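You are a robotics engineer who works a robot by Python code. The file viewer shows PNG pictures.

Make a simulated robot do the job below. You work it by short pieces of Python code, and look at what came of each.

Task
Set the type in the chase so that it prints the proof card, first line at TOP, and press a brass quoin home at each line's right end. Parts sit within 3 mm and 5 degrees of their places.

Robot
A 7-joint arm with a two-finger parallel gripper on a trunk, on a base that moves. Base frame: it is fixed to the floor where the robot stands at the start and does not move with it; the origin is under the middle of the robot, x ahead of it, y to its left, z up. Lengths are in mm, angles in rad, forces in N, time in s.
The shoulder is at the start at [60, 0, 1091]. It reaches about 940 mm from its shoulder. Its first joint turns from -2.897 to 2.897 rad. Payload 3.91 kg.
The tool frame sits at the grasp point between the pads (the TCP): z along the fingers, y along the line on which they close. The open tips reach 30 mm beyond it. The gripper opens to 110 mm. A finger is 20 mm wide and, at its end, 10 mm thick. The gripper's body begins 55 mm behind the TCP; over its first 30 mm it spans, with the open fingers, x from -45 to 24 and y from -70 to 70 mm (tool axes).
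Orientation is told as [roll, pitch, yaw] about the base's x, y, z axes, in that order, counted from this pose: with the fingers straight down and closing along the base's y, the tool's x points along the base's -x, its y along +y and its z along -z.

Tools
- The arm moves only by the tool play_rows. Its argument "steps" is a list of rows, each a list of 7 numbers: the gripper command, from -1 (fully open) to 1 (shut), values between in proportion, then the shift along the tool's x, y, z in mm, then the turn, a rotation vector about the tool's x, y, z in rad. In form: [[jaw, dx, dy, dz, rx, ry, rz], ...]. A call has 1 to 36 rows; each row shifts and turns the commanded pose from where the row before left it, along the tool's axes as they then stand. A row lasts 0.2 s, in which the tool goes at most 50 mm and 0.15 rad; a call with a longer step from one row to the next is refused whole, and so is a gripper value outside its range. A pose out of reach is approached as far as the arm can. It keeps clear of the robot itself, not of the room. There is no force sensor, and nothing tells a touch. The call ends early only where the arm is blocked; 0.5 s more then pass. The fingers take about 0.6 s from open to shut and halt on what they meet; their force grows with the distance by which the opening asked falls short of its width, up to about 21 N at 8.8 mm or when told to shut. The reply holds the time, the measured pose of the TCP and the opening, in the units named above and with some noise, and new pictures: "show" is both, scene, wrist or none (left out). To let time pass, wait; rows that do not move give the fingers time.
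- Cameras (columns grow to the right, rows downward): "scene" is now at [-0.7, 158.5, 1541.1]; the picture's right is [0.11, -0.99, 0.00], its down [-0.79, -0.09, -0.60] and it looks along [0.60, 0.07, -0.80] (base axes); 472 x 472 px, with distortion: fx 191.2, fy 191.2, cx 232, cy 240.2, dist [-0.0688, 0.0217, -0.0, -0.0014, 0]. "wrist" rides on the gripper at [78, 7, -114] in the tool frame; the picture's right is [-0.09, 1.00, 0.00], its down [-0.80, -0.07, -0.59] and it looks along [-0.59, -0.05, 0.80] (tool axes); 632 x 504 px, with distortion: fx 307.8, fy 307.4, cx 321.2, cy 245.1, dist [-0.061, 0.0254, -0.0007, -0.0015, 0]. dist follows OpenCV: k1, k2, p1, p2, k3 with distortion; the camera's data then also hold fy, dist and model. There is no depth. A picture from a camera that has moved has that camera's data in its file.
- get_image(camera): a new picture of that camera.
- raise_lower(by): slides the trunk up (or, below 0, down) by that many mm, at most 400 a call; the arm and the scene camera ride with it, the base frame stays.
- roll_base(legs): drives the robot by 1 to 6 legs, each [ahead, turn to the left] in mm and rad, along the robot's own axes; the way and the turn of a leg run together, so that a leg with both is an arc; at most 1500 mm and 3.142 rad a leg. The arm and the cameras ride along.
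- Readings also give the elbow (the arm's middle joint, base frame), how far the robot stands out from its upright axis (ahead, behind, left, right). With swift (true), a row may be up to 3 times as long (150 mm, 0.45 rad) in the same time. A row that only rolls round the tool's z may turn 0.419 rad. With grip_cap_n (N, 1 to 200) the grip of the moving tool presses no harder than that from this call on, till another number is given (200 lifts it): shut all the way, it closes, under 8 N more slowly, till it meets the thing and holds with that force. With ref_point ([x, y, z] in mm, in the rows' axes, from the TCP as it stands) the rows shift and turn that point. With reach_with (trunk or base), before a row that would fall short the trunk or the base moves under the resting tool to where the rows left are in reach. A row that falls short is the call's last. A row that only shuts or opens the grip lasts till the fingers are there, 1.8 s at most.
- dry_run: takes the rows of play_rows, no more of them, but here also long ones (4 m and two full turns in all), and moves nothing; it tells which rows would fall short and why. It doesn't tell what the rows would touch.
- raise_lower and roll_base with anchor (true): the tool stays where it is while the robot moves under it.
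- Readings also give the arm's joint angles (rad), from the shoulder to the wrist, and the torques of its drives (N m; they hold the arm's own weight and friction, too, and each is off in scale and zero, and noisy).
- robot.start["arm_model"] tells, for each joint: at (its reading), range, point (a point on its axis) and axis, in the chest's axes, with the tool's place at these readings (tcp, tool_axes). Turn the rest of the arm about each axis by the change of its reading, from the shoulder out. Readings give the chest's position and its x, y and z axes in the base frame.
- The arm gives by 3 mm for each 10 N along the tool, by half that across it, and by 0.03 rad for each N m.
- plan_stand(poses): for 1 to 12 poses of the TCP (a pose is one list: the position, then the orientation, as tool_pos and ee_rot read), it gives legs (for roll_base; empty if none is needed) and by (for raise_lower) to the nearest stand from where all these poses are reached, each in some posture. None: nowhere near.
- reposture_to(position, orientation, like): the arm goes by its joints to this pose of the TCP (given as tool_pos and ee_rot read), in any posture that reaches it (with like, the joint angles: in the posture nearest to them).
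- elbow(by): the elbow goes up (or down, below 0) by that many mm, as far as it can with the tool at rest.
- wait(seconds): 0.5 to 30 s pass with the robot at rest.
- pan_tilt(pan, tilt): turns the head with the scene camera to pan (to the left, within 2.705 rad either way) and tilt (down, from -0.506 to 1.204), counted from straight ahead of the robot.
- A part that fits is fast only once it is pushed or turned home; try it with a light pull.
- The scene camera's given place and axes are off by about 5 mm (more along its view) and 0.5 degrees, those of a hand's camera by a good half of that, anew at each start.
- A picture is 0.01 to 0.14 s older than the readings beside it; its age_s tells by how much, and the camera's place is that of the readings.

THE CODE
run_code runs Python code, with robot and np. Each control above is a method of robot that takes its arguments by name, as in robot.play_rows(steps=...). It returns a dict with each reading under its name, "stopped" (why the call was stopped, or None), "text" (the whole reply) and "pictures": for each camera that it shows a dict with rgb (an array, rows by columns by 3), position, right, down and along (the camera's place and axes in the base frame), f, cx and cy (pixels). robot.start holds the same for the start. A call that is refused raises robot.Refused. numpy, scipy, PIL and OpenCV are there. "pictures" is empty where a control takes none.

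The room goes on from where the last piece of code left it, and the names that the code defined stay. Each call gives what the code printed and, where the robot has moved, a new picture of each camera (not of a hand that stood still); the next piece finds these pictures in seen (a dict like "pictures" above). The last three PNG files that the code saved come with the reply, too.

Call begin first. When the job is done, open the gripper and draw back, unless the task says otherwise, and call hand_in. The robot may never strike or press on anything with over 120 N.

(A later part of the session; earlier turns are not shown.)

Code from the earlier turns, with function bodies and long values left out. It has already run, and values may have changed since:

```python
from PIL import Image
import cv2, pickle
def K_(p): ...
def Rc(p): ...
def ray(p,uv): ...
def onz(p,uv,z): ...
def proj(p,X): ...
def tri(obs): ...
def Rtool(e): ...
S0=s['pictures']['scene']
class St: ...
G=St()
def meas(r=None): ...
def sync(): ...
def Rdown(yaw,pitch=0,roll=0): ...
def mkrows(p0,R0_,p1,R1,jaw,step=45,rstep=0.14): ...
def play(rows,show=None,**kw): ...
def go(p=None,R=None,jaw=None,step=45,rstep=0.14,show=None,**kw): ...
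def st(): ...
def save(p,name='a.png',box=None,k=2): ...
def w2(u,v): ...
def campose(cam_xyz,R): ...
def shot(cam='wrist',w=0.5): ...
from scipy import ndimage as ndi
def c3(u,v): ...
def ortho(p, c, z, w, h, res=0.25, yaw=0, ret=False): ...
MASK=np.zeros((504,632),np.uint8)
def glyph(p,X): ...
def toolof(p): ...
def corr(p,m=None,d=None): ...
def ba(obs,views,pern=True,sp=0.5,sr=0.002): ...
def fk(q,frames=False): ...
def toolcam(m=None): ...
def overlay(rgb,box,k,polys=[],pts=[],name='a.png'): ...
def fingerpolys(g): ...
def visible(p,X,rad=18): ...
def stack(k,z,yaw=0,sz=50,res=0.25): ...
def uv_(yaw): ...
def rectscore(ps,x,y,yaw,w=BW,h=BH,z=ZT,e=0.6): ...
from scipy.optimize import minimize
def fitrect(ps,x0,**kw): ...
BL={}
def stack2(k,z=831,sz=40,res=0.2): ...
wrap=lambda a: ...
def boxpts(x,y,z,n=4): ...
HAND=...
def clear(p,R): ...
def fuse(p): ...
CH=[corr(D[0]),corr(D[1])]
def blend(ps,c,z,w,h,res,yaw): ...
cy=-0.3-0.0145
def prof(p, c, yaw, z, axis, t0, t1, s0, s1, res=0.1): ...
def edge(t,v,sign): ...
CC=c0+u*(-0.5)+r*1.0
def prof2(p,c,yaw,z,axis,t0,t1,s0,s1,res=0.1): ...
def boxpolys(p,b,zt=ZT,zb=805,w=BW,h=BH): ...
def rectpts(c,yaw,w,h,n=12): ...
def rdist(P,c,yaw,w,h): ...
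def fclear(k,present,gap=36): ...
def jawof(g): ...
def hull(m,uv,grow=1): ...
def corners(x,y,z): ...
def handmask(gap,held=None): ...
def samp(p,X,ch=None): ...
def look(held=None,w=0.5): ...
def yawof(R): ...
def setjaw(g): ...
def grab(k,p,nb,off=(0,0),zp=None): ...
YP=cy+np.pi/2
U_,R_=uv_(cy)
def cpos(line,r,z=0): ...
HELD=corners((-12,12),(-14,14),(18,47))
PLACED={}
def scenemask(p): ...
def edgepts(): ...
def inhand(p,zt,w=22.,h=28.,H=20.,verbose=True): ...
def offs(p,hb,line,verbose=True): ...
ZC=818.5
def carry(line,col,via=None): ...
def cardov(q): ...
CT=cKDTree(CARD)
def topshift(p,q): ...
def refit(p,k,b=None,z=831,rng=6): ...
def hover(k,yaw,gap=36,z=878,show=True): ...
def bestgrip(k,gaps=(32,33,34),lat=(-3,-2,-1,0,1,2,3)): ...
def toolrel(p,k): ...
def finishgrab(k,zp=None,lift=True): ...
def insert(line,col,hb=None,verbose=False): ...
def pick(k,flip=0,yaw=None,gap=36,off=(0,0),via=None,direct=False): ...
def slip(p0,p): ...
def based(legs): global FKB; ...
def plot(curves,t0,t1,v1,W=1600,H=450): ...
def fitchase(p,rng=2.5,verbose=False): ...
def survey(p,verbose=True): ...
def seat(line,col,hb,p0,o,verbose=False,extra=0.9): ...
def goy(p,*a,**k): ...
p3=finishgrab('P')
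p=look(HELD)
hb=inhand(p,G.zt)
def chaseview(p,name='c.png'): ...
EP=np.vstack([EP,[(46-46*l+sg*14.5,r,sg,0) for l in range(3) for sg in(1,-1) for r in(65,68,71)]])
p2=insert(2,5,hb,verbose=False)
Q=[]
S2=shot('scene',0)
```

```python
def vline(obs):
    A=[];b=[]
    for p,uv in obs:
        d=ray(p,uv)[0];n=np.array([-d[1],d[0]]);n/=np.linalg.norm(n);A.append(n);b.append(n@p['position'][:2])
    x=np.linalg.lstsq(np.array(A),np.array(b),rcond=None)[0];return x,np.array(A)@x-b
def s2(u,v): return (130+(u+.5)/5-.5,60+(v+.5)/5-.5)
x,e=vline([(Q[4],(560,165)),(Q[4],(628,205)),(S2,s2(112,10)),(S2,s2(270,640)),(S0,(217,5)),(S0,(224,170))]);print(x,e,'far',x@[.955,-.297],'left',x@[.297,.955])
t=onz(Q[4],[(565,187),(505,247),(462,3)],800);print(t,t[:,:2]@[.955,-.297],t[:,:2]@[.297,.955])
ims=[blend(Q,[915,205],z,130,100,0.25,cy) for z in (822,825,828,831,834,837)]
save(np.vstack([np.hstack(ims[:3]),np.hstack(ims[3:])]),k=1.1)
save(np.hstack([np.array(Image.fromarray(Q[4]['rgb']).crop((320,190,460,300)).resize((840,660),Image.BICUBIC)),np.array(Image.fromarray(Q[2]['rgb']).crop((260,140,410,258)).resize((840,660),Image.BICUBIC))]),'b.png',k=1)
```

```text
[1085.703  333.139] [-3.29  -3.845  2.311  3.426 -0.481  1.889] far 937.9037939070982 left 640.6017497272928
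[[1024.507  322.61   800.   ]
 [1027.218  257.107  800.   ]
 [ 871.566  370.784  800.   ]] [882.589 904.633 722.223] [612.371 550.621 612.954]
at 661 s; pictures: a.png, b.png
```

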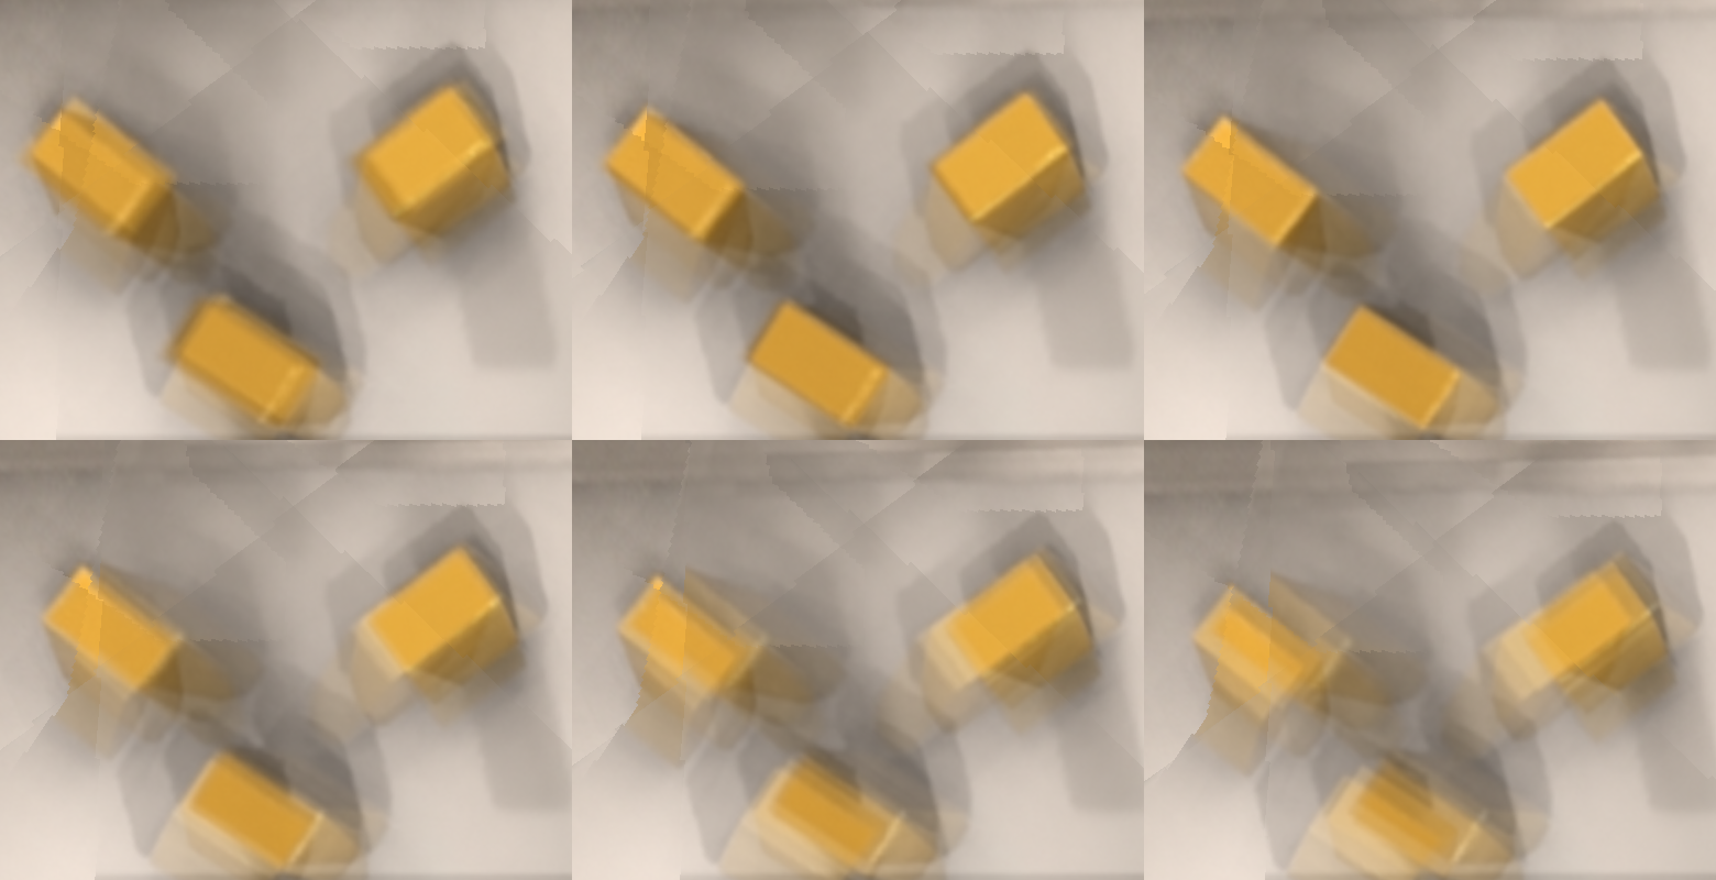

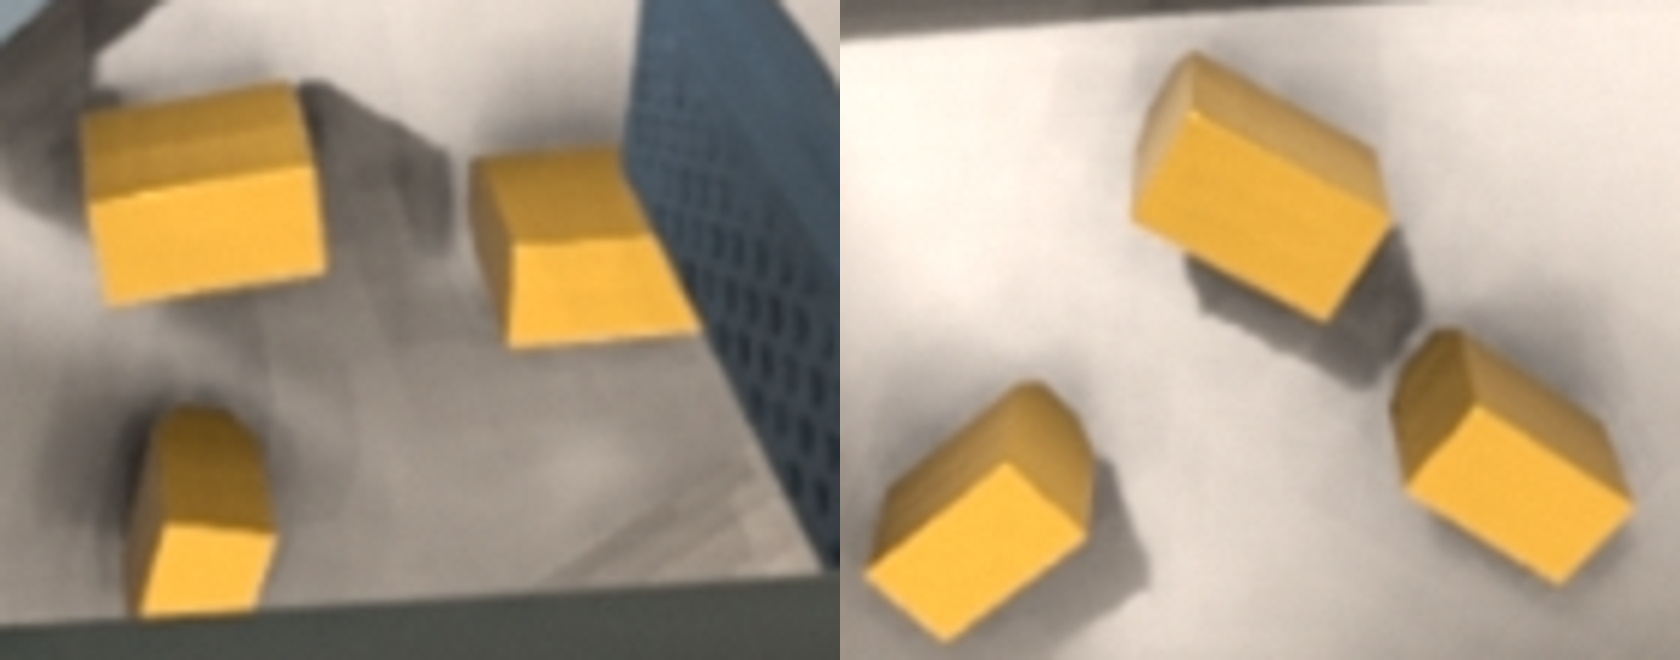

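```python
def brass(p):
    q=dict(p);f=p['rgb'].astype(np.float32);q['_g']=(f[...,0]-f[...,2])/100;return q
QB=[brass(p) for p in Q]
def px2w(x,y): return np.array([915,205,0])+R_*((x/1.1-260)*.25)-U_*((y/1.1-200)*.25)
QU={}
for n,(x,y,a) in dict(q1=(1392-1144,366,np.radians(57)),q2=(1574-1144,165,np.radians(-52)),q3=(1250-1144,180,np.radians(52))).items():
    c=px2w(x,y)
    def f(v): return -rectscore(QB,v[0],v[1],v[2]/15,w=v[3],h=v[4],z=v[5])
    v0=np.array([c[0],c[1],(cy+a)*15,15.5,27,827])
    for _ in range(2):
        so=minimize(f,v0,method='Nelder-Mead',options=dict(initial_simplex=np.vstack([v0,v0+np.eye(6)*0.7]),xatol=.02,fatol=1e-5,maxiter=2000));v0=so.x
    v=so.x.copy();v[2]/=15;QU[n]=v;print(n,v,-so.fun)
ims=[]
for p,box in((Q[4],(320,190,460,300)),(Q[2],(260,140,400,250))):
    P=[]
    for n,v in QU.items():
        P+=boxpolys(p,v,v[5],v[5]-17,v[3],v[4])+boxpolys(p,v,801.5,801.5,11,v[4])[:1]
    ims.append(overlay(p['rgb'],box,6,P,name=None))
save(np.hstack(ims),k=1)
```

```text
q1 [886.06  223.503   0.674  15.709  27.936 826.827] 0.4283974766731262
q2 [917.474 169.955  -1.237  15.876  27.827 827.045] 0.3962467908859253
q3 [936.1   241.322   0.589  15.647  27.547 827.059] 0.23400266468524933
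at 661 s; pictures: a.png
```

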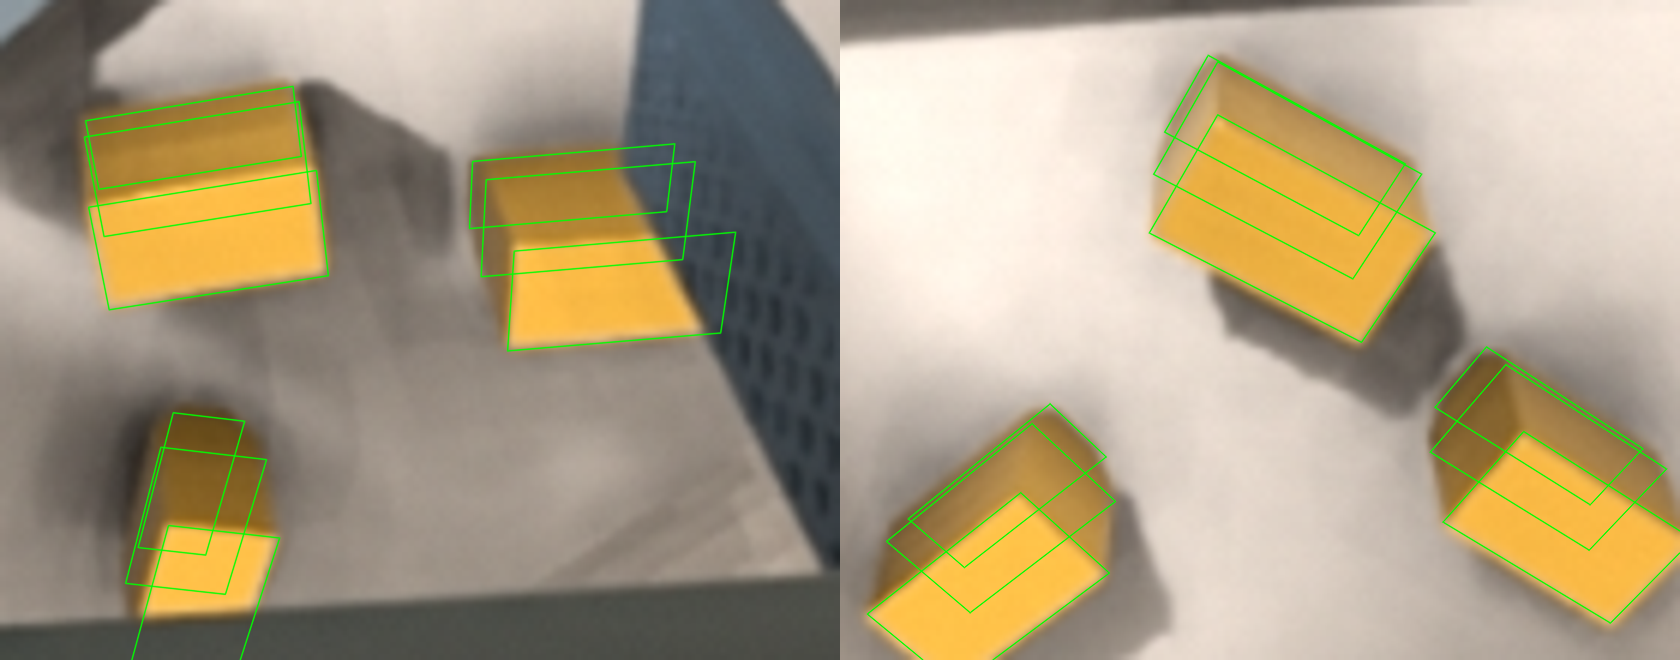

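```python
def rimfit(p,rng=2.5):
    q=dict(p);f=p['rgb'].astype(np.float32);q['_g']=(f[...,0]-f[...,2])/(f.sum(2)+30)*3
    cu=(p['position']-CC)@U_; t=np.arange(-rng,rng+.01,.1);ss=np.linspace(-2.5,2.5,6);out={}
    for l in range(3):
        uc=46-46*l
        if abs(uc-cu)<25: continue
        sg=-np.sign(uc-cu); es=[]
        for r in np.arange(0,72,5.):
            X=CC+U_*(uc+sg*14.5)+R_*r+[0,0,ZC-.3]+t[:,None,None]*U_+ss[None,:,None]*R_
            v,ok=samp(q,X)
            if not ok.all(): continue
            d=-sg*np.gradient(ndi.gaussian_filter1d(v.mean(1),2.5),t);i=np.argmax(d)
            if i<5 or i>len(t)-6 or d[i]<0.15: continue
            w=np.clip(d-d[i]*.6,0,None)*(abs(t-t[i])<1.1); es.append((w*t).sum()/w.sum())
        if es: out[l]=(round(float(np.median(es)),2),len(es),round(float(np.std(es)),2))
    return out
pl=PLACED.pop((2,5))
for q in G.pics[-12:-5]:
    f=fuse(q); f['mask']=handmask(27,HELD); print(fitchase(f)[:2],rimfit(f))
PLACED[(2,5)]=pl
def clear(p,R):
    P=p+HAND@R.T
    return np.array([925-(P[:,:2]@[.955,-.297]).max(),632-(P[:,:2]@[.297,.955]).max(),CT.query(P)[0].min()])
HAND=np.vstack([boxpts((-25,25),(-70,70),(-85,-55)),boxpts((-48,0),(-30,30),(-130,-55)),boxpts((-40,40),(-65,65),(-150,-85)),boxpts((55,105),(-20,35),(-150,-95)),boxpts((-50,50),(-50,50),(-260,-150))])
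for n,v in QU.items():
    print(n,[(round(wrap(v[2]+s_*np.pi/2),2),clear(np.r_[v[:2],850],Rdown(v[2]+s_*np.pi/2)).round()) for s_ in(1,-1)])
```

```text
[0.824 0.382] {0: (0.39, 9, 0.5), 1: (1.21, 4, 0.32)}
[0.236 0.64 ] {0: (-0.34, 9, 0.53), 1: (0.77, 3, 0.11)}
[ 0.446 -0.126] {0: (0.01, 10, 0.48), 1: (0.94, 3, 0.08)}
[ 0.434 -0.003] {0: (0.12, 7, 0.4), 1: (0.88, 3, 0.1)}
[0.18  0.046] {0: (-0.11, 7, 0.34), 1: (0.54, 4, 0.29)}
[ 0.803 -0.134] {0: (0.39, 10, 0.55), 1: (0.89, 6, 0.45)}
[-0.115  0.01 ] {0: (0.02, 14, 0.2), 1: (0.86, 12, 0.41), 2: (1.01, 14, 0.57)}
q1 [(np.float64(2.25), array([ 47.,  79., 199.])), (np.float64(-0.9), array([ 76.,  68., 169.]))]
q2 [(np.float64(0.33), array([ 29., 121., 210.])), (np.float64(-2.81), array([ -6., 119., 243.]))]
q3 [(np.float64(2.16), array([  9.,  48., 238.])), (np.float64(-0.98), array([ 31.,  30., 214.]))]
at 661 s; pictures: none, as the robot has not moved
```

```python
ZQ=827.0
def qhover(n,ya,gap=36,xoff=-1.5):
    v=QU[n]
    goy([*G.p[:2],905]); goy([830,185,905],jaw=jawof(gap)); goy([830,185,905],ya); goy([*v[:2],890]); goy([*v[:2],872],step=10)
    for it in range(4):
        p=look(); nb,sc=fitrect([brass(p)],v[:3],w=15.8,h=27.9,z=ZQ)
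        d=p['TR'].T@(np.r_[nb[:2],ZQ]-p['TP']); print(n,nb-v[:3],round(sc,2),'in tool',d)
        if np.linalg.norm(nb[:2]-v[:2])>3 or sc<.1: raise Exception('quoin not where expected')
        e=d-[xoff,-0.4,0]; e[2]=0
        if it and abs(e[1])<0.7 and abs(e[0])<0.7: break
        goy([*(G.p+p['TR']@e)[:2],863],step=6)
    overlay(p['rgb'],(220,120,420,280),4,boxpolys(p,nb,ZQ,ZQ,16,28)[:1])
    return p
G.flip=0
p=qhover('q2',QU['q2'][2]+np.pi/2); st()
```

```text
q2 [ 0.368  0.252 -0.017] 0.55 in tool [-2.079 -1.711 47.031]
q2 [ 0.438 -0.379 -0.008] 0.54 in tool [-1.099 -0.389 38.437]
t 667.7 pos [917.3 169.4 865.7] err [-1.151  0.495  2.7  ] rot [0.0, -0.001, 0.333] rerr [ 0.    -0.001 -0.   ] gap 35.6 
  q [-0.182, 1.026, 0.243, 1.236, -0.267, 0.908, -0.148] tq [1.02, -24.09, 2.37, -7.48, 0.07, -0.1, 0.03] elb [621.5, 128.1, 1257.6]
at 668 s; pictures: scene, wrist, a.png
```

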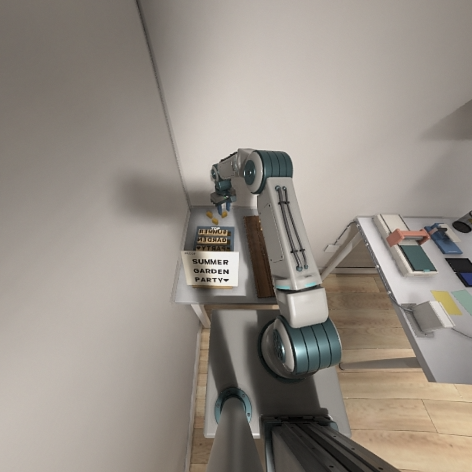

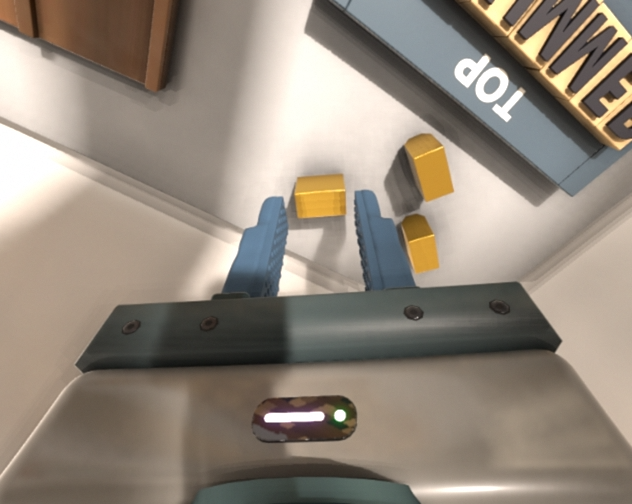

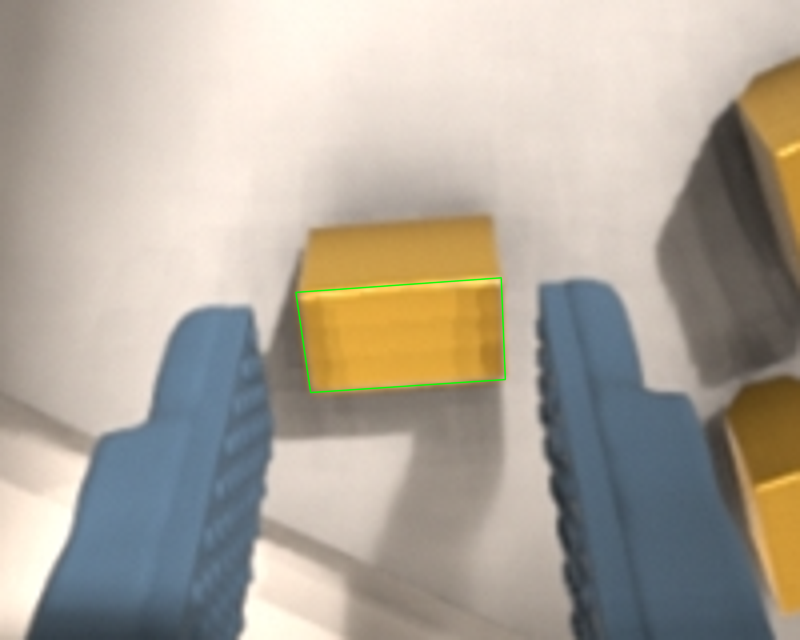

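```python
G.zmin=843
def qgrab(p):
    goy(G.p+[0,0,849.5-p['TP'][2]],step=5); p1=look(); print('down',p1['TP'])
    if abs(p1['TP'][2]-849.5)>1: goy(G.p+[0,0,849.5-p1['TP'][2]]); p1=look(); print('down',p1['TP'])
    setjaw(1.0); p2=look(); G.zt=p2['TP'][2]-ZQ; print('gap',p2['gap'],'zt',G.zt)
    goy(G.p+[0,0,12],step=6); goy(G.p+[0,0,45],step=20); p3=look(); print('lifted',p3['gap'])
    save(np.hstack([q['rgb'][150:260,260:380] for q in(p1,p2,p3)]),'b.png',k=4.5)
    if not 26<p3['gap']<28.5: raise Exception('bad grip')
    return p3
def qinhand(p,verbose=True):
    tc=toolcam();tc['rgb']=p['rgb'];tc['mask']=np.zeros((504,632),np.uint8);q=brass(tc)
    t=np.arange(-4,4.01,.1);res=[]
    for x0,z,sg in((-8-1.5,G.zt,1),(8-1.5,G.zt+18,-1)):
        X=np.array([[[x0+a,y,z] for y in np.linspace(-9,9,12)] for a in t]);v=samp(q,X)[0].mean(1)
        d=sg*np.gradient(ndi.gaussian_filter1d(v,2),t);i=np.argmax(d);w=np.clip(d-d[i]*.5,0,None)*(abs(t-t[i])<1.2);res.append((w*t).sum()/w.sum()-1.5)
    ys=[]
    for sg in(1,-1):
        X=np.array([[[8+res[0],sg*(14+a),z] for z in np.linspace(G.zt+9,G.zt+16,8)] for a in t]);v=samp(q,X)[0].mean(1)
        d=-np.gradient(ndi.gaussian_filter1d(v,2),t);i=np.argmax(d);w=np.clip(d-d[i]*.5,0,None)*(abs(t-t[i])<1.2);ys.append((w*t).sum()/w.sum())
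    if verbose: print('  quoin x by far top edge %.2f, by near low edge %.2f; y %.2f width %.2f'%(res[0],res[1],(ys[0]-ys[1])/2,28+sum(ys)))
    return np.array([res[0],(ys[0]-ys[1])/2,G.zt+27.5])
HELDQ=corners((-11,8),(-14,14),(18,51))
p3=qgrab(p); qinhand(p3)
goy([850,170,905]); goy([820,160,905],YP); goy(cpos(1,110,895))
p=look(HELDQ); hb=qinhand(p)
goy(cpos(1,68,895)); goy(cpos(1,68,884),step=10); p=look(HELDQ); qinhand(p); o=offs(p,hb,1); print(rimfit(p)); save(p,'c.png',(170,80,470,290),4)
```

```text
down [917.259 169.807 848.349]
down [916.963 169.936 849.03 ]
gap 27.3 zt 22.056243733674933
lifted 27.3
  quoin x by far top edge -0.54, by near low edge 0.72; y -0.37 width 27.23
  quoin x by far top edge -0.43, by near low edge 0.74; y -0.44 width 27.54
  quoin x by far top edge -4.57, by near low edge 0.72; y -0.83 width 29.14
  chase fit du,dr,yaw*100 [ 0.958  0.024 -0.116] n 24 ends 12 mad 0.07
  block u -2.47 r 67.47 bottom-rim 16.88 dyaw 0.0047 tilt u,r 0.0008 0.0002 TP-cmd [-1.924  0.659  0.939]
{0: (1.35, 2, 0.05), 2: (0.58, 2, 0.02)}
at 680 s; pictures: scene, wrist, b.png, c.png
```

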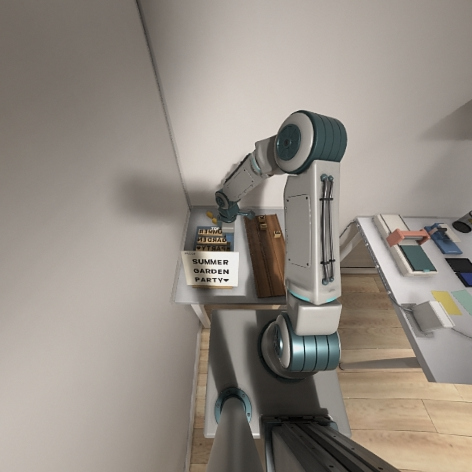

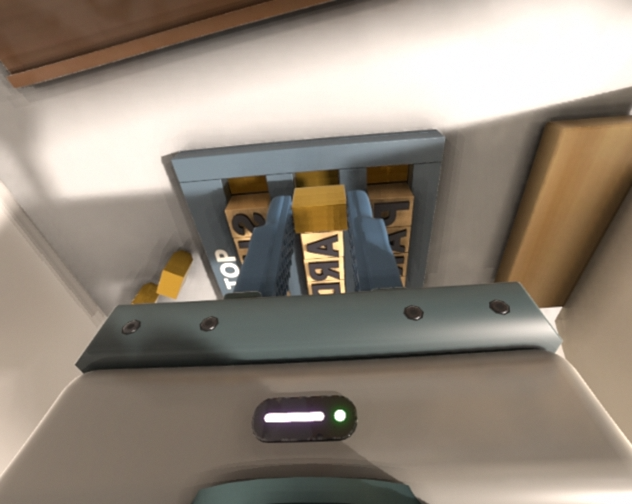

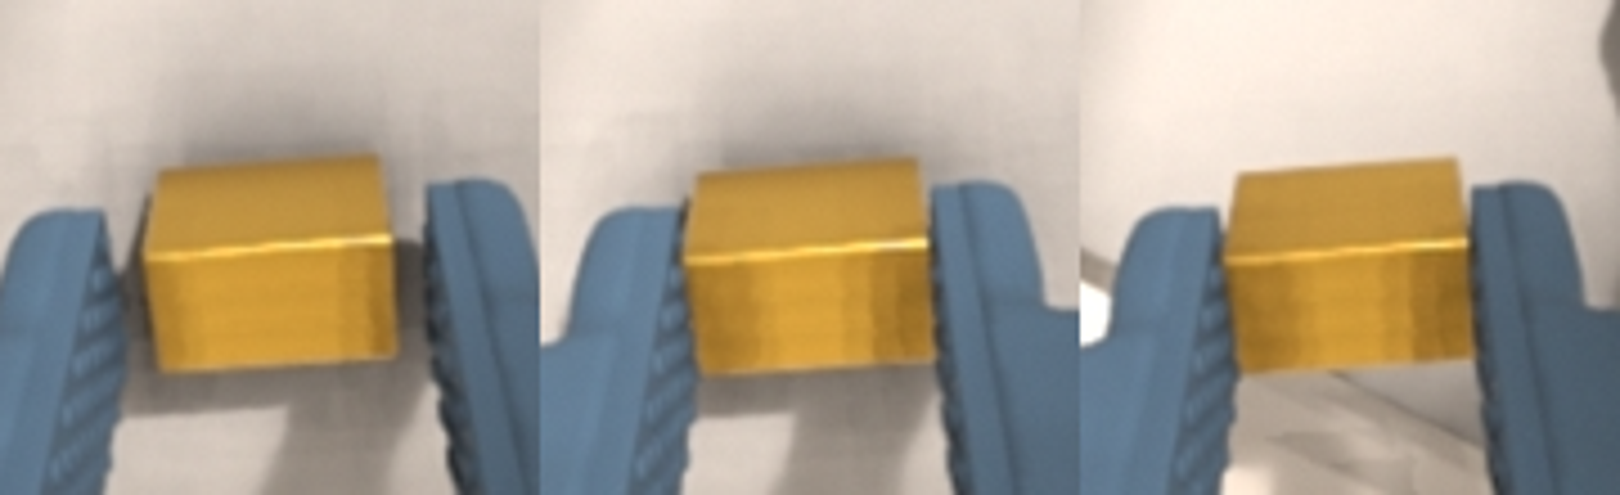

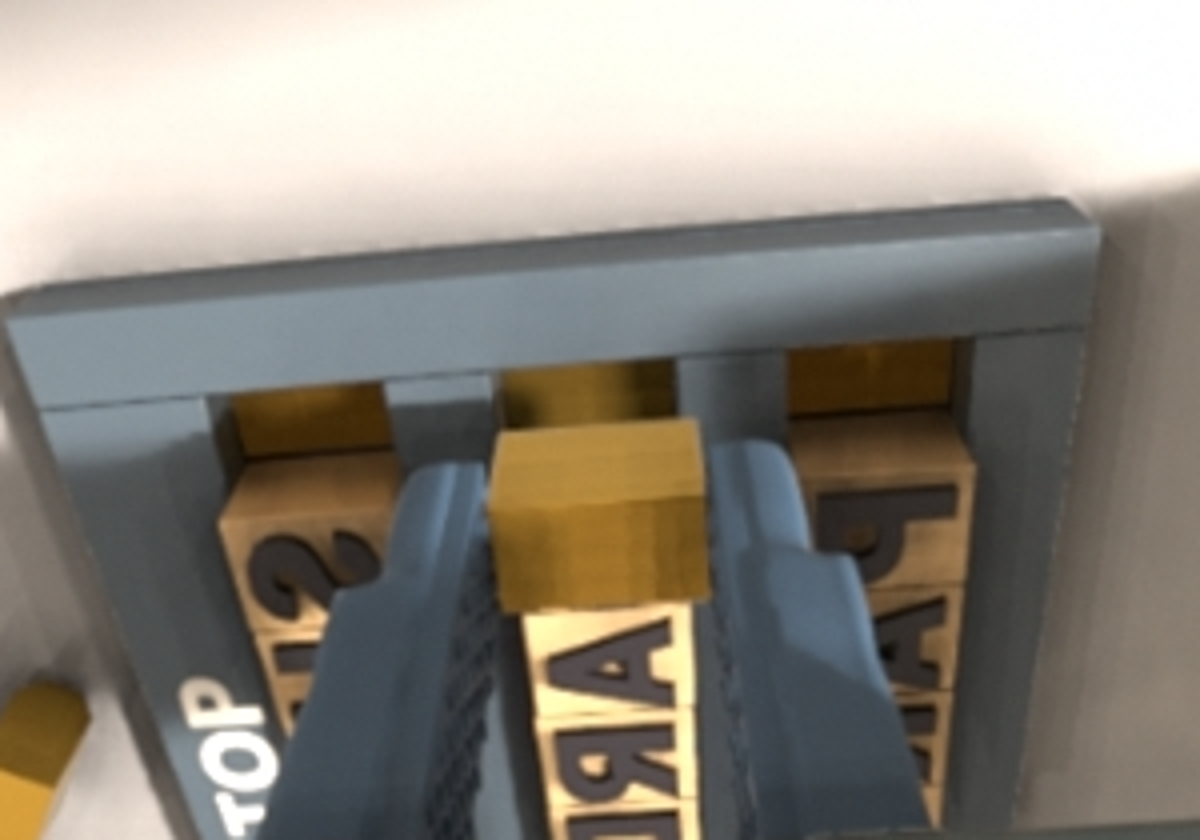

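```python
def qalign(line,hb,rt=66.4):
    p=look(HELDQ); o=offs(p,hb,line,False)
    for it in range(7):
        if it>1 and abs(o[0])<0.3 and abs(o[1]-rt)<0.6 and o[2]<3.3 and abs(o[3])<0.008: break
        zz=[13,2.6][it] if it<2 else 2.0
        k=1 if it<2 else .7
        goy(G.p-U_*o[0]*k+R_*(rt-o[1])*k+[0,0,zz-o[2]],G.yaw-(o[3] if abs(o[3])>.005 else 0),step=4)
        p=look(HELDQ); o=offs(p,hb,line,False); print('  ',o,rimfit(p))
    return p,o
def qstep(line,hb,dz,du=0,dr=0):
    goy(G.p+U_*du+R_*dr+[0,0,-dz],step=1.5); p=look(HELDQ); o=offs(p,hb,line,False)
    print('  o',o,'lag z %.2f'%(p['TP'][2]-G.p[2]),'tq',G.last['joint torques'],'near edge',end=' '); qinhand(p)
    return p,o
p,o=qalign(1,hb); L=[p]
p,o=qstep(1,hb,o[2]+3,-o[0]*.5); L.append(p)
if o[2]<-1.6:
    for i in range(3):
        p,o=qstep(1,hb,2); L.append(p)
save(np.hstack([q['rgb'][140:270,265:375] for q in L]),'c.png',k=3.2)
```

```text
[-0.022 66.54  13.385  0.005] {0: (1.08, 2, 0.12), 2: (0.15, 2, 0.01)}
   [ 0.263 66.406  1.476 -0.004] {2: (0.67, 1, 0.0)}
  o [ 0.614 66.78  -2.928 -0.003] lag z 0.31 tq [0.85, -18.86, 3.15, -5.29, 0.05, -0.15, 0.02] near edge   quoin x by far top edge -0.64, by near low edge 2.14; y -0.40 width 28.07
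  o [ 0.684 66.732 -4.15  -0.004] lag z 1.08 tq [0.98, -19.27, 3.15, -5.34, 0.02, -0.13, 0.07] near edge   quoin x by far top edge -0.47, by near low edge 2.01; y -0.35 width 27.96
  o [ 0.454 66.642 -5.847 -0.003] lag z 1.39 tq [0.6, -18.58, 2.88, -5.4, -0.06, -0.36, 0.07] near edge   quoin x by far top edge -0.44, by near low edge 1.61; y -0.31 width 27.81
  o [ 0.291 66.106 -9.031 -0.004] lag z 0.20 tq [1.07, -19.28, 3.07, -5.25, 0.04, -0.16, 0.03] near edge   quoin x by far top edge -0.65, by near low edge 0.81; y -0.29 width 27.96
at 688 s; pictures: scene, wrist, c.png
```

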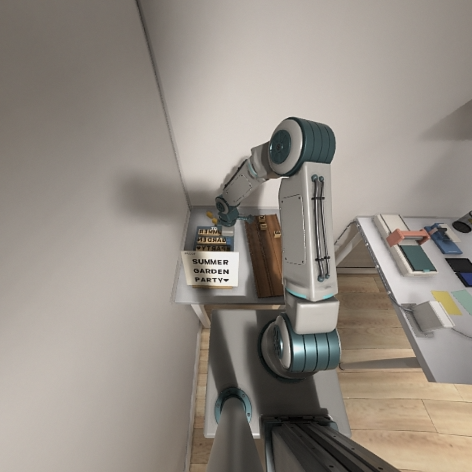

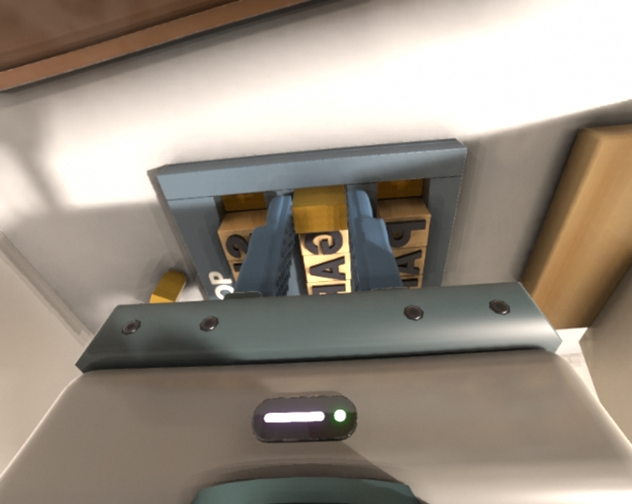

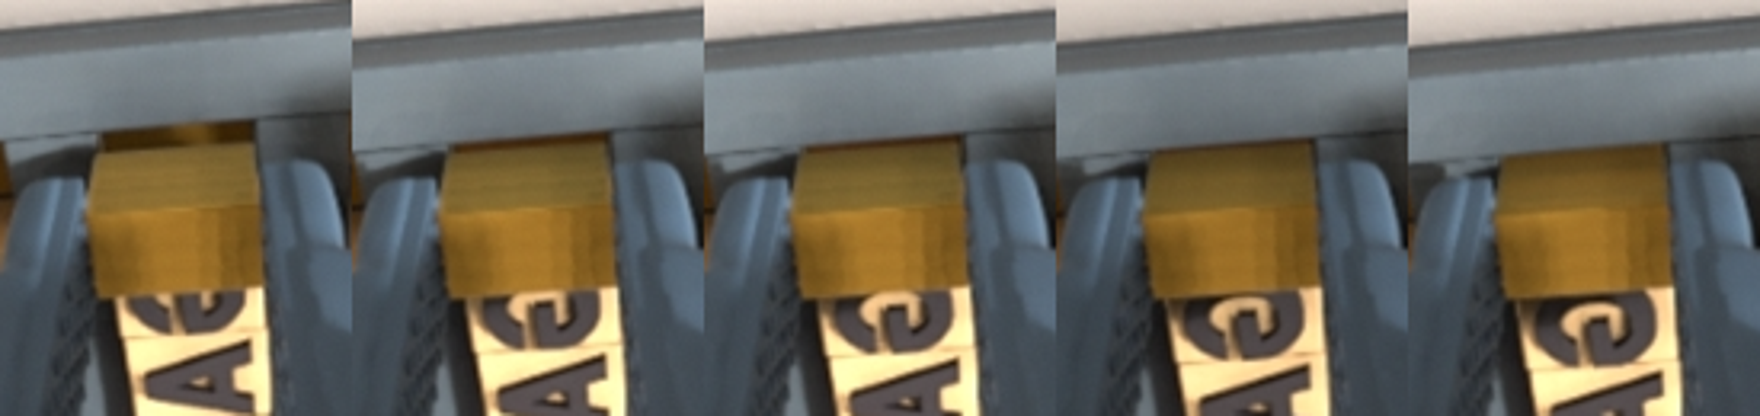

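```python
L=[p]
for i in range(6):
    p,o=qstep(1,hb,1.3); L.append(p)
    if p['TP'][2]-G.p[2]>5: break
save(np.hstack([q['rgb'][140:270,275:365] for q in L]),'c.png',k=2.8)
```

```text
o [ 0.314 65.985 -9.944 -0.003] lag z 0.59 tq [0.52, -18.25, 2.9, -5.32, 0.04, -0.22, 0.06] near edge   quoin x by far top edge -0.71, by near low edge 0.49; y -0.25 width 28.12
  o [ 0.317 66.944 -9.701 -0.004] lag z 2.13 tq [0.95, -17.41, 2.49, -4.63, 0.0, -0.16, 0.06] near edge   quoin x by far top edge -0.71, by near low edge -0.34; y -0.12 width 28.43
  o [ 0.233 66.736 -9.982 -0.004] lag z 3.15 tq [0.83, -15.74, 2.35, -4.19, 0.0, -0.27, 0.04] near edge   quoin x by far top edge -0.72, by near low edge -0.29; y -0.20 width 28.29
  o [ 0.232 66.724 -9.982 -0.004] lag z 4.45 tq [0.99, -15.53, 2.39, -4.05, -0.01, -0.25, 0.05] near edge   quoin x by far top edge -0.72, by near low edge -0.29; y -0.16 width 28.37
  o [ 0.248 66.488 -9.922 -0.003] lag z 5.81 tq [0.92, -14.62, 2.02, -3.55, -0.01, -0.26, 0.03] near edge   quoin x by far top edge -0.73, by near low edge -0.04; y -0.20 width 28.22
at 693 s; pictures: scene, wrist, c.png
```

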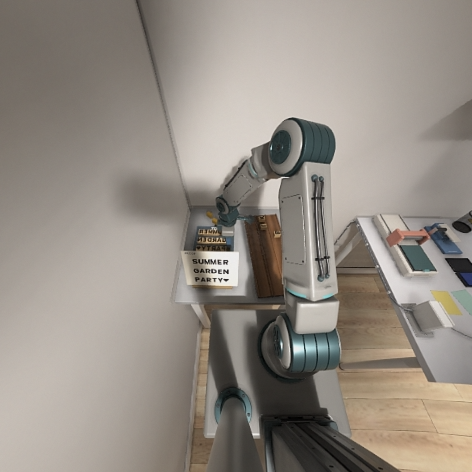

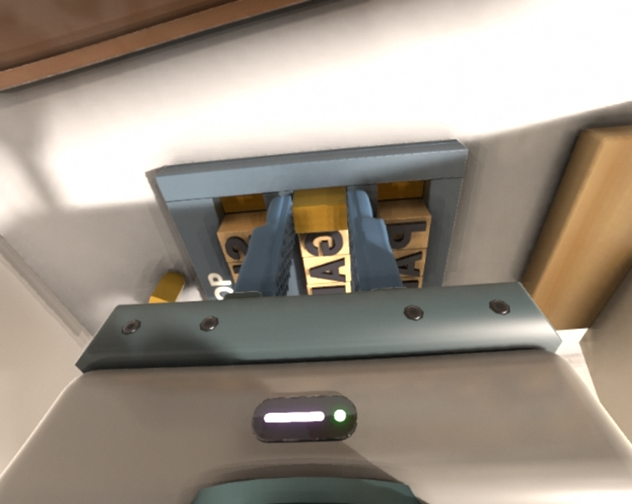

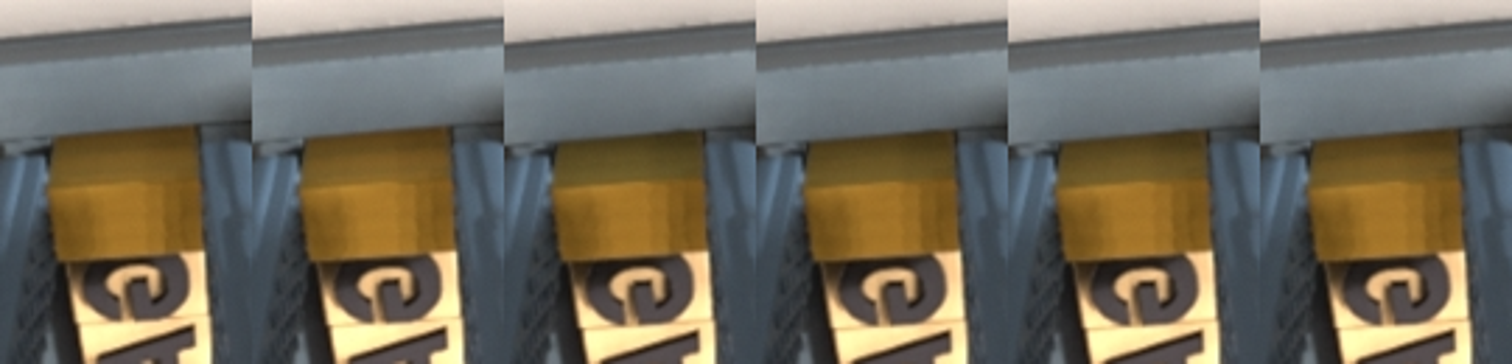

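```python
for dz in(-5,-2,-2): p,o=qstep(1,hb,dz)
# table height from the chase's right outer face
for q in (CH[0],CH[4],CH[1],G.pics[-1]):
    q=q if 'TP' in q else fuse(q); q=dict(q); q['mask']=MASK
    rel=q['position']-CC
    t,v=prof(q,CC,cy,ZC,'r',84,104,20,70); d=np.gradient(ndi.gaussian_filter1d(np.exp(v),2),t)
    e1=t[t<92][np.argmin(d[t<92])];e2=t[np.argmax(d)];cr=rel@R_;H=q['position'][2]-ZC
    print('cam r %.0f H %.0f top edge %.2f foot %.2f depth %.1f'%(cr,H,e1,e2,H*(e2-e1)/(cr-e2)))
```

```text
o [ 0.089 66.518 -9.263 -0.004] lag z 1.47 tq [1.01, -18.09, 2.97, -5.28, 0.04, -0.2, 0.05] near edge   quoin x by far top edge -0.72, by near low edge 0.30; y -0.41 width 27.89
  o [ 0.253 67.    -7.848 -0.004] lag z 0.89 tq [0.86, -18.81, 3.03, -5.38, 0.05, -0.18, 0.07] near edge   quoin x by far top edge -0.67, by near low edge 0.48; y -0.29 width 28.12
  o [ 0.431 66.85  -6.046 -0.003] lag z 0.69 tq [0.97, -18.67, 3.06, -5.78, 0.03, -0.23, 0.06] near edge   quoin x by far top edge -0.48, by near low edge 1.40; y -0.32 width 27.80
cam r 113 H 209 top edge 90.50 foot 92.60 depth 21.5
cam r 147 H 185 top edge 90.30 foot 94.90 depth 16.3
cam r 167 H 180 top edge 89.20 foot 95.60 depth 16.1
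cam r 149 H 157 top edge 90.20 foot 95.70 depth 16.3
at 697 s; pictures: scene, wrist
```

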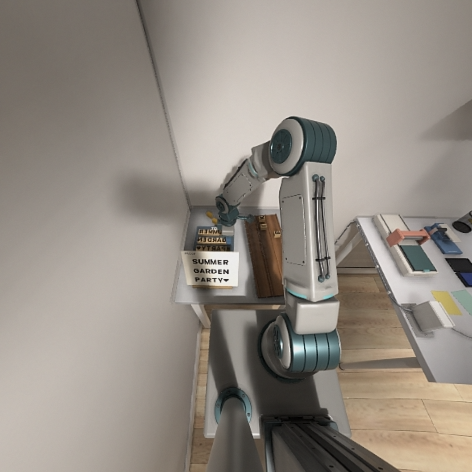

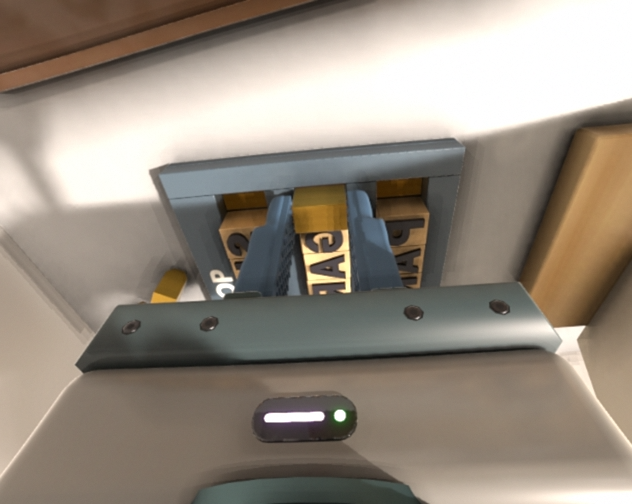

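```python
goy(G.p+[0,0,-4.0],step=1.5); p=look(HELDQ); print(offs(p,hb,1,False))
setjaw(jawof(34)); robot.wait(seconds=0.5); goy(G.p+[0,0,25],step=8); PLACED[(1,6)]=66.7
pA=look()
def qtop(p,line,z0=836):
    a=fitchase(p); c=cpos(line,66.7)+U_*a[0]+R_*a[1]
    q=dict(p);q.pop('_g',None);q=brass(q)
    return a,c
setjaw(1.0); p=look(); print('gap',p['gap'])
a=fitchase(pA); tgt=cpos(1,67.0)+U_*a[0]+R_*a[1]+U_*(-0.4)
goy([*(G.p[:2]+tgt[:2]-p['TP'][:2]),871],step=5); p=look(); print(p['TP']-tgt, G.last['joint torques'])
save(np.hstack([pA['rgb'][120:280,240:400],p['rgb'][120:280,240:400]]),'c.png',k=4.5)
```

```text
[ 0.289 66.332 -9.93  -0.003]
gap 0.0
[ -0.83    1.136 871.752] [0.88, -18.17, 3.16, -5.3, 0.05, -0.14, -0.02]
at 703 s; pictures: scene, wrist, c.png
```

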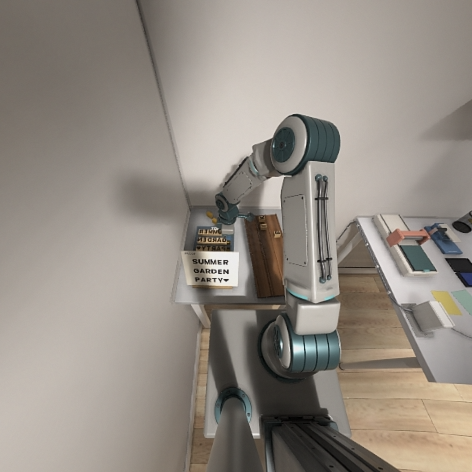

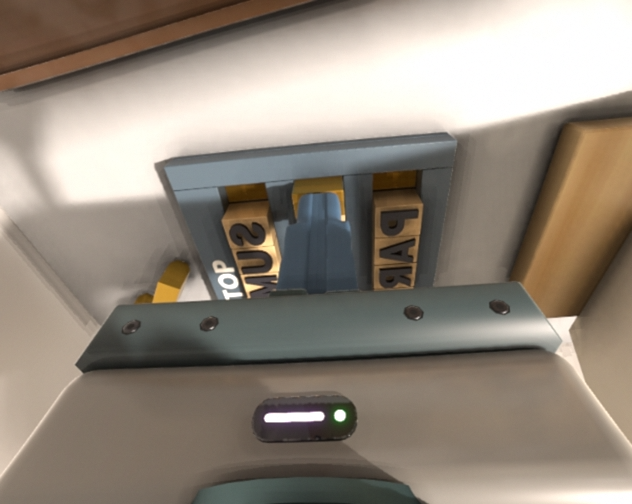

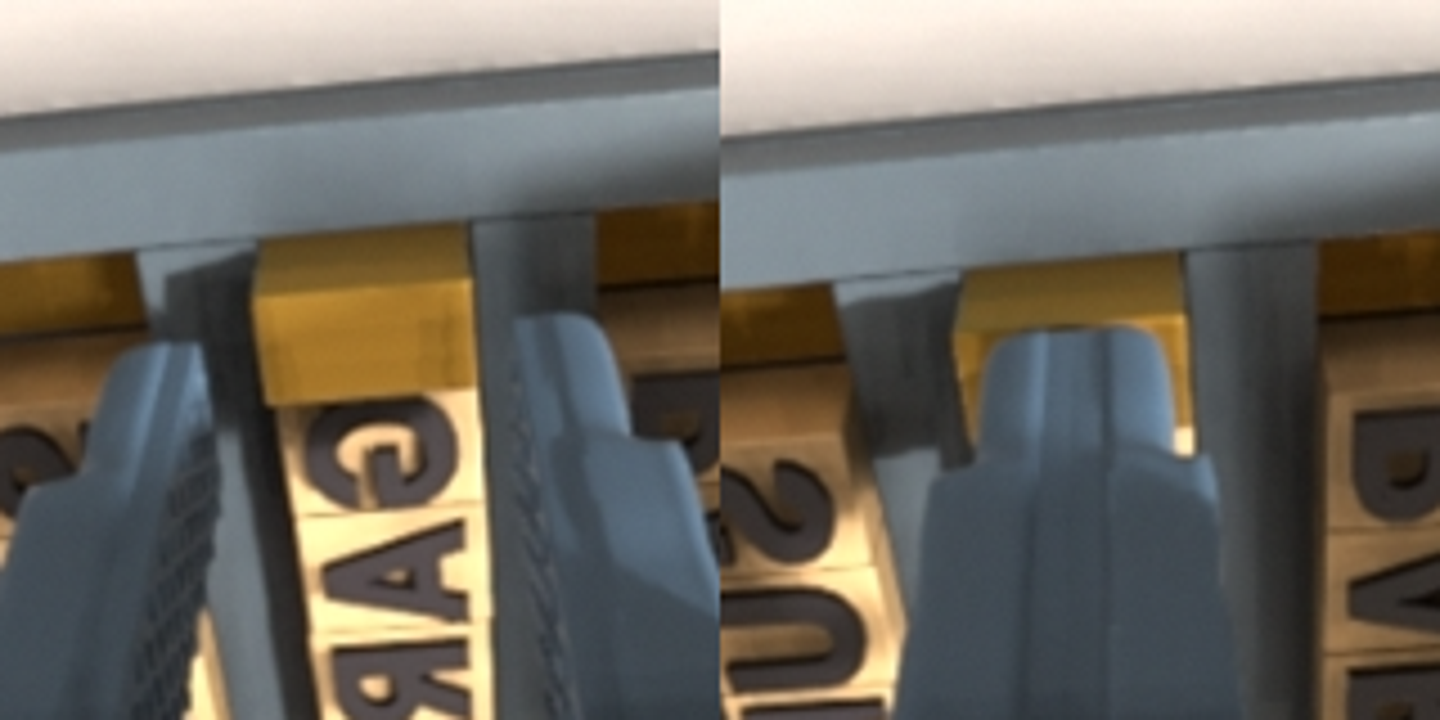

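```python
def jac(q):
    p,R,fr=fk(q,True); return np.array([np.r_[np.cross(a,(p-o)/1000),a] for o,a in fr]).T
def force(tq0):
    J=jac(np.array(G.last['joint angles'])); d=np.array(G.last['joint torques'])-tq0
    return -np.linalg.lstsq(J[:3].T,d,rcond=None)[0]
def press(n,dz,tq0,stop=None):
    out=[]
    for i in range(n):
        goy(G.p+[0,0,-dz],step=1.5); p=look(); d=p['TP']-CC
        print('cmd %.1f tips %.2f lag %.1f u %.1f r %.1f'%(G.p[2]-30,p['TP'][2]-30,p['TP'][2]-G.p[2],d@U_,d@R_),'F',force(tq0).round(1)); out.append(p)
        if stop and p['TP'][2]-30<stop: break
    return out
goy(G.p+R_*2+U_*1+[0,0,-3],step=2); p=look(); tq0=np.array(G.last['joint torques'])
L=press(9,1.5,tq0,834.3)
save(np.hstack([q['rgb'][150:250,275:365] for q in L[::2]]),'c.png',k=3.6)
```

```text
cmd 836.5 tips 837.18 lag 0.7 u 0.1 r 68.7 F [-0.2 -0.1  0.1]
cmd 835.0 tips 835.89 lag 0.9 u 0.3 r 68.7 F [-0.1 -0.  -0.2]
cmd 833.5 tips 835.75 lag 2.3 u -0.0 r 68.6 F [-1.3 -0.8  4.7]
cmd 832.0 tips 835.73 lag 3.7 u 0.0 r 68.6 F [-1.3 -0.5  7.1]
cmd 830.5 tips 835.63 lag 5.1 u 0.3 r 68.9 F [-3.6  0.1 12.6]
cmd 829.0 tips 835.84 lag 6.8 u 0.4 r 68.6 F [-2.1 -0.7 14.3]
cmd 827.5 tips 835.24 lag 7.7 u 0.4 r 69.3 F [-2.3 -0.9 18.9]
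cmd 826.0 tips 835.19 lag 9.2 u 0.5 r 69.1 F [-4.1 -0.6 21.3]
cmd 824.5 tips 835.28 lag 10.8 u 0.5 r 69.1 F [-3.2 -0.9 25.9]
at 713 s; pictures: scene, wrist, c.png
```

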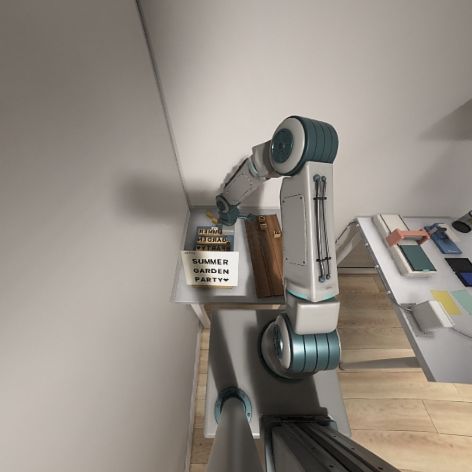

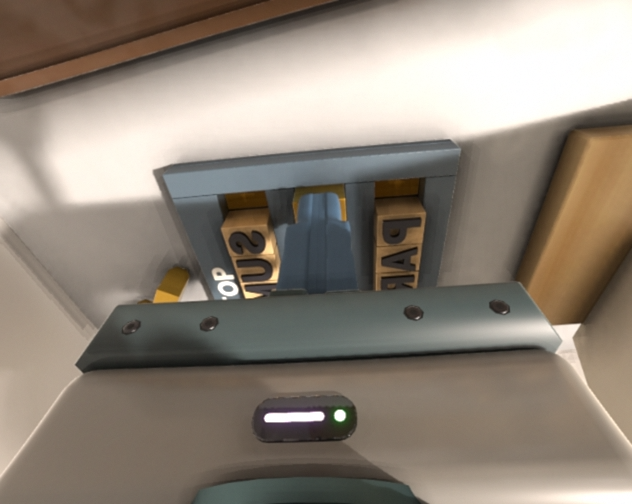

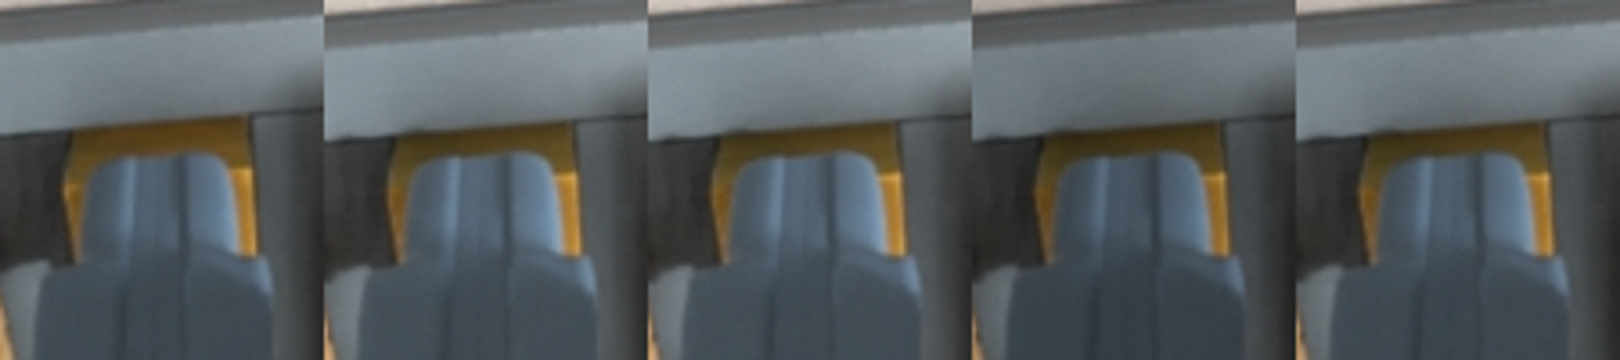

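```python
goy(G.p+[0,0,14],step=4); goy(G.p+[0,0,20],step=10); setjaw(jawof(36)); pB=look()
def qpts(v,zt,w,h,z1,z0,wb,hb_,ob=0):
    u,r=uv_(v[2]);c=np.array([v[0],v[1],0])
    P=[c+u*a*h/2+r*b*w/2+[0,0,z] for a in(1,-1) for b in(1,-1) for z in(zt,z1)]
    P+=[c+u*a*hb_/2+r*(b*wb/2+ob)+[0,0,z0] for a in(1,-1) for b in(1,-1)]
    return np.array(P)
def sat(p):
    q=dict(p);f=p['rgb'].astype(np.float32);q['_g']=(f[...,0]-f[...,2])/(f[...,0]+f[...,2]+10);return q
from scipy.spatial import ConvexHull
def silres(q,P):
    uv=proj(q,P);h=uv[ConvexHull(uv).vertices];out=0;M=q.get('mask',MASK)
    for a,b in zip(h,np.roll(h,-1,0)):
        L=np.linalg.norm(b-a);n=np.array([(b-a)[1],-(b-a)[0]])/L;t=(np.arange(12)+.5)/12
        X=a+t[:,None]*(b-a)
        ok=(X[:,1]>2)&(X[:,1]<300)&(X[:,0]>2)&(X[:,0]<629)
        ok[ok]&=M[X[ok,1].astype(int),X[ok,0].astype(int)]==0
        g=lambda Y:ndi.map_coordinates(q['_g'],[Y[:,1],Y[:,0]],order=1,mode='nearest')
        out+=((g(X-n*.8)-g(X+n*.8))*ok).mean()*L
    return out
VS=[sat(p) for p in Q+[CH[2],CH[3],CH[5]]]
def f(x):
    tot=0
    for i,n in enumerate(('q1','q2')):
        v=QU[n][:3]+np.r_[x[7+3*i:9+3*i],x[9+3*i]/15]
        for q in VS: tot+=silres(q,qpts(v,*x[:7]))
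    return -tot
for z0 in(799,803):
    x0=np.r_[827,16,28,810,z0,11,28,np.zeros(6)]
    so=minimize(f,x0,method='Powell',options=dict(xtol=.02,ftol=1e-4,direc=np.eye(13)*.5),bounds=[(a-5,a+5) for a in x0]); print(so.x,so.fun)
```

```text
[827.587  14.882  27.214 805.004 799.572   6.052  26.511  -0.055   0.068   0.093   0.363  -0.118   0.088] -333.96286302672377
[827.674  14.838  27.206 805.027 799.716   7.505  26.54    0.012   0.125   0.141   0.333  -0.127   0.096] -334.15843772360677
at 716 s; pictures: scene, wrist
```

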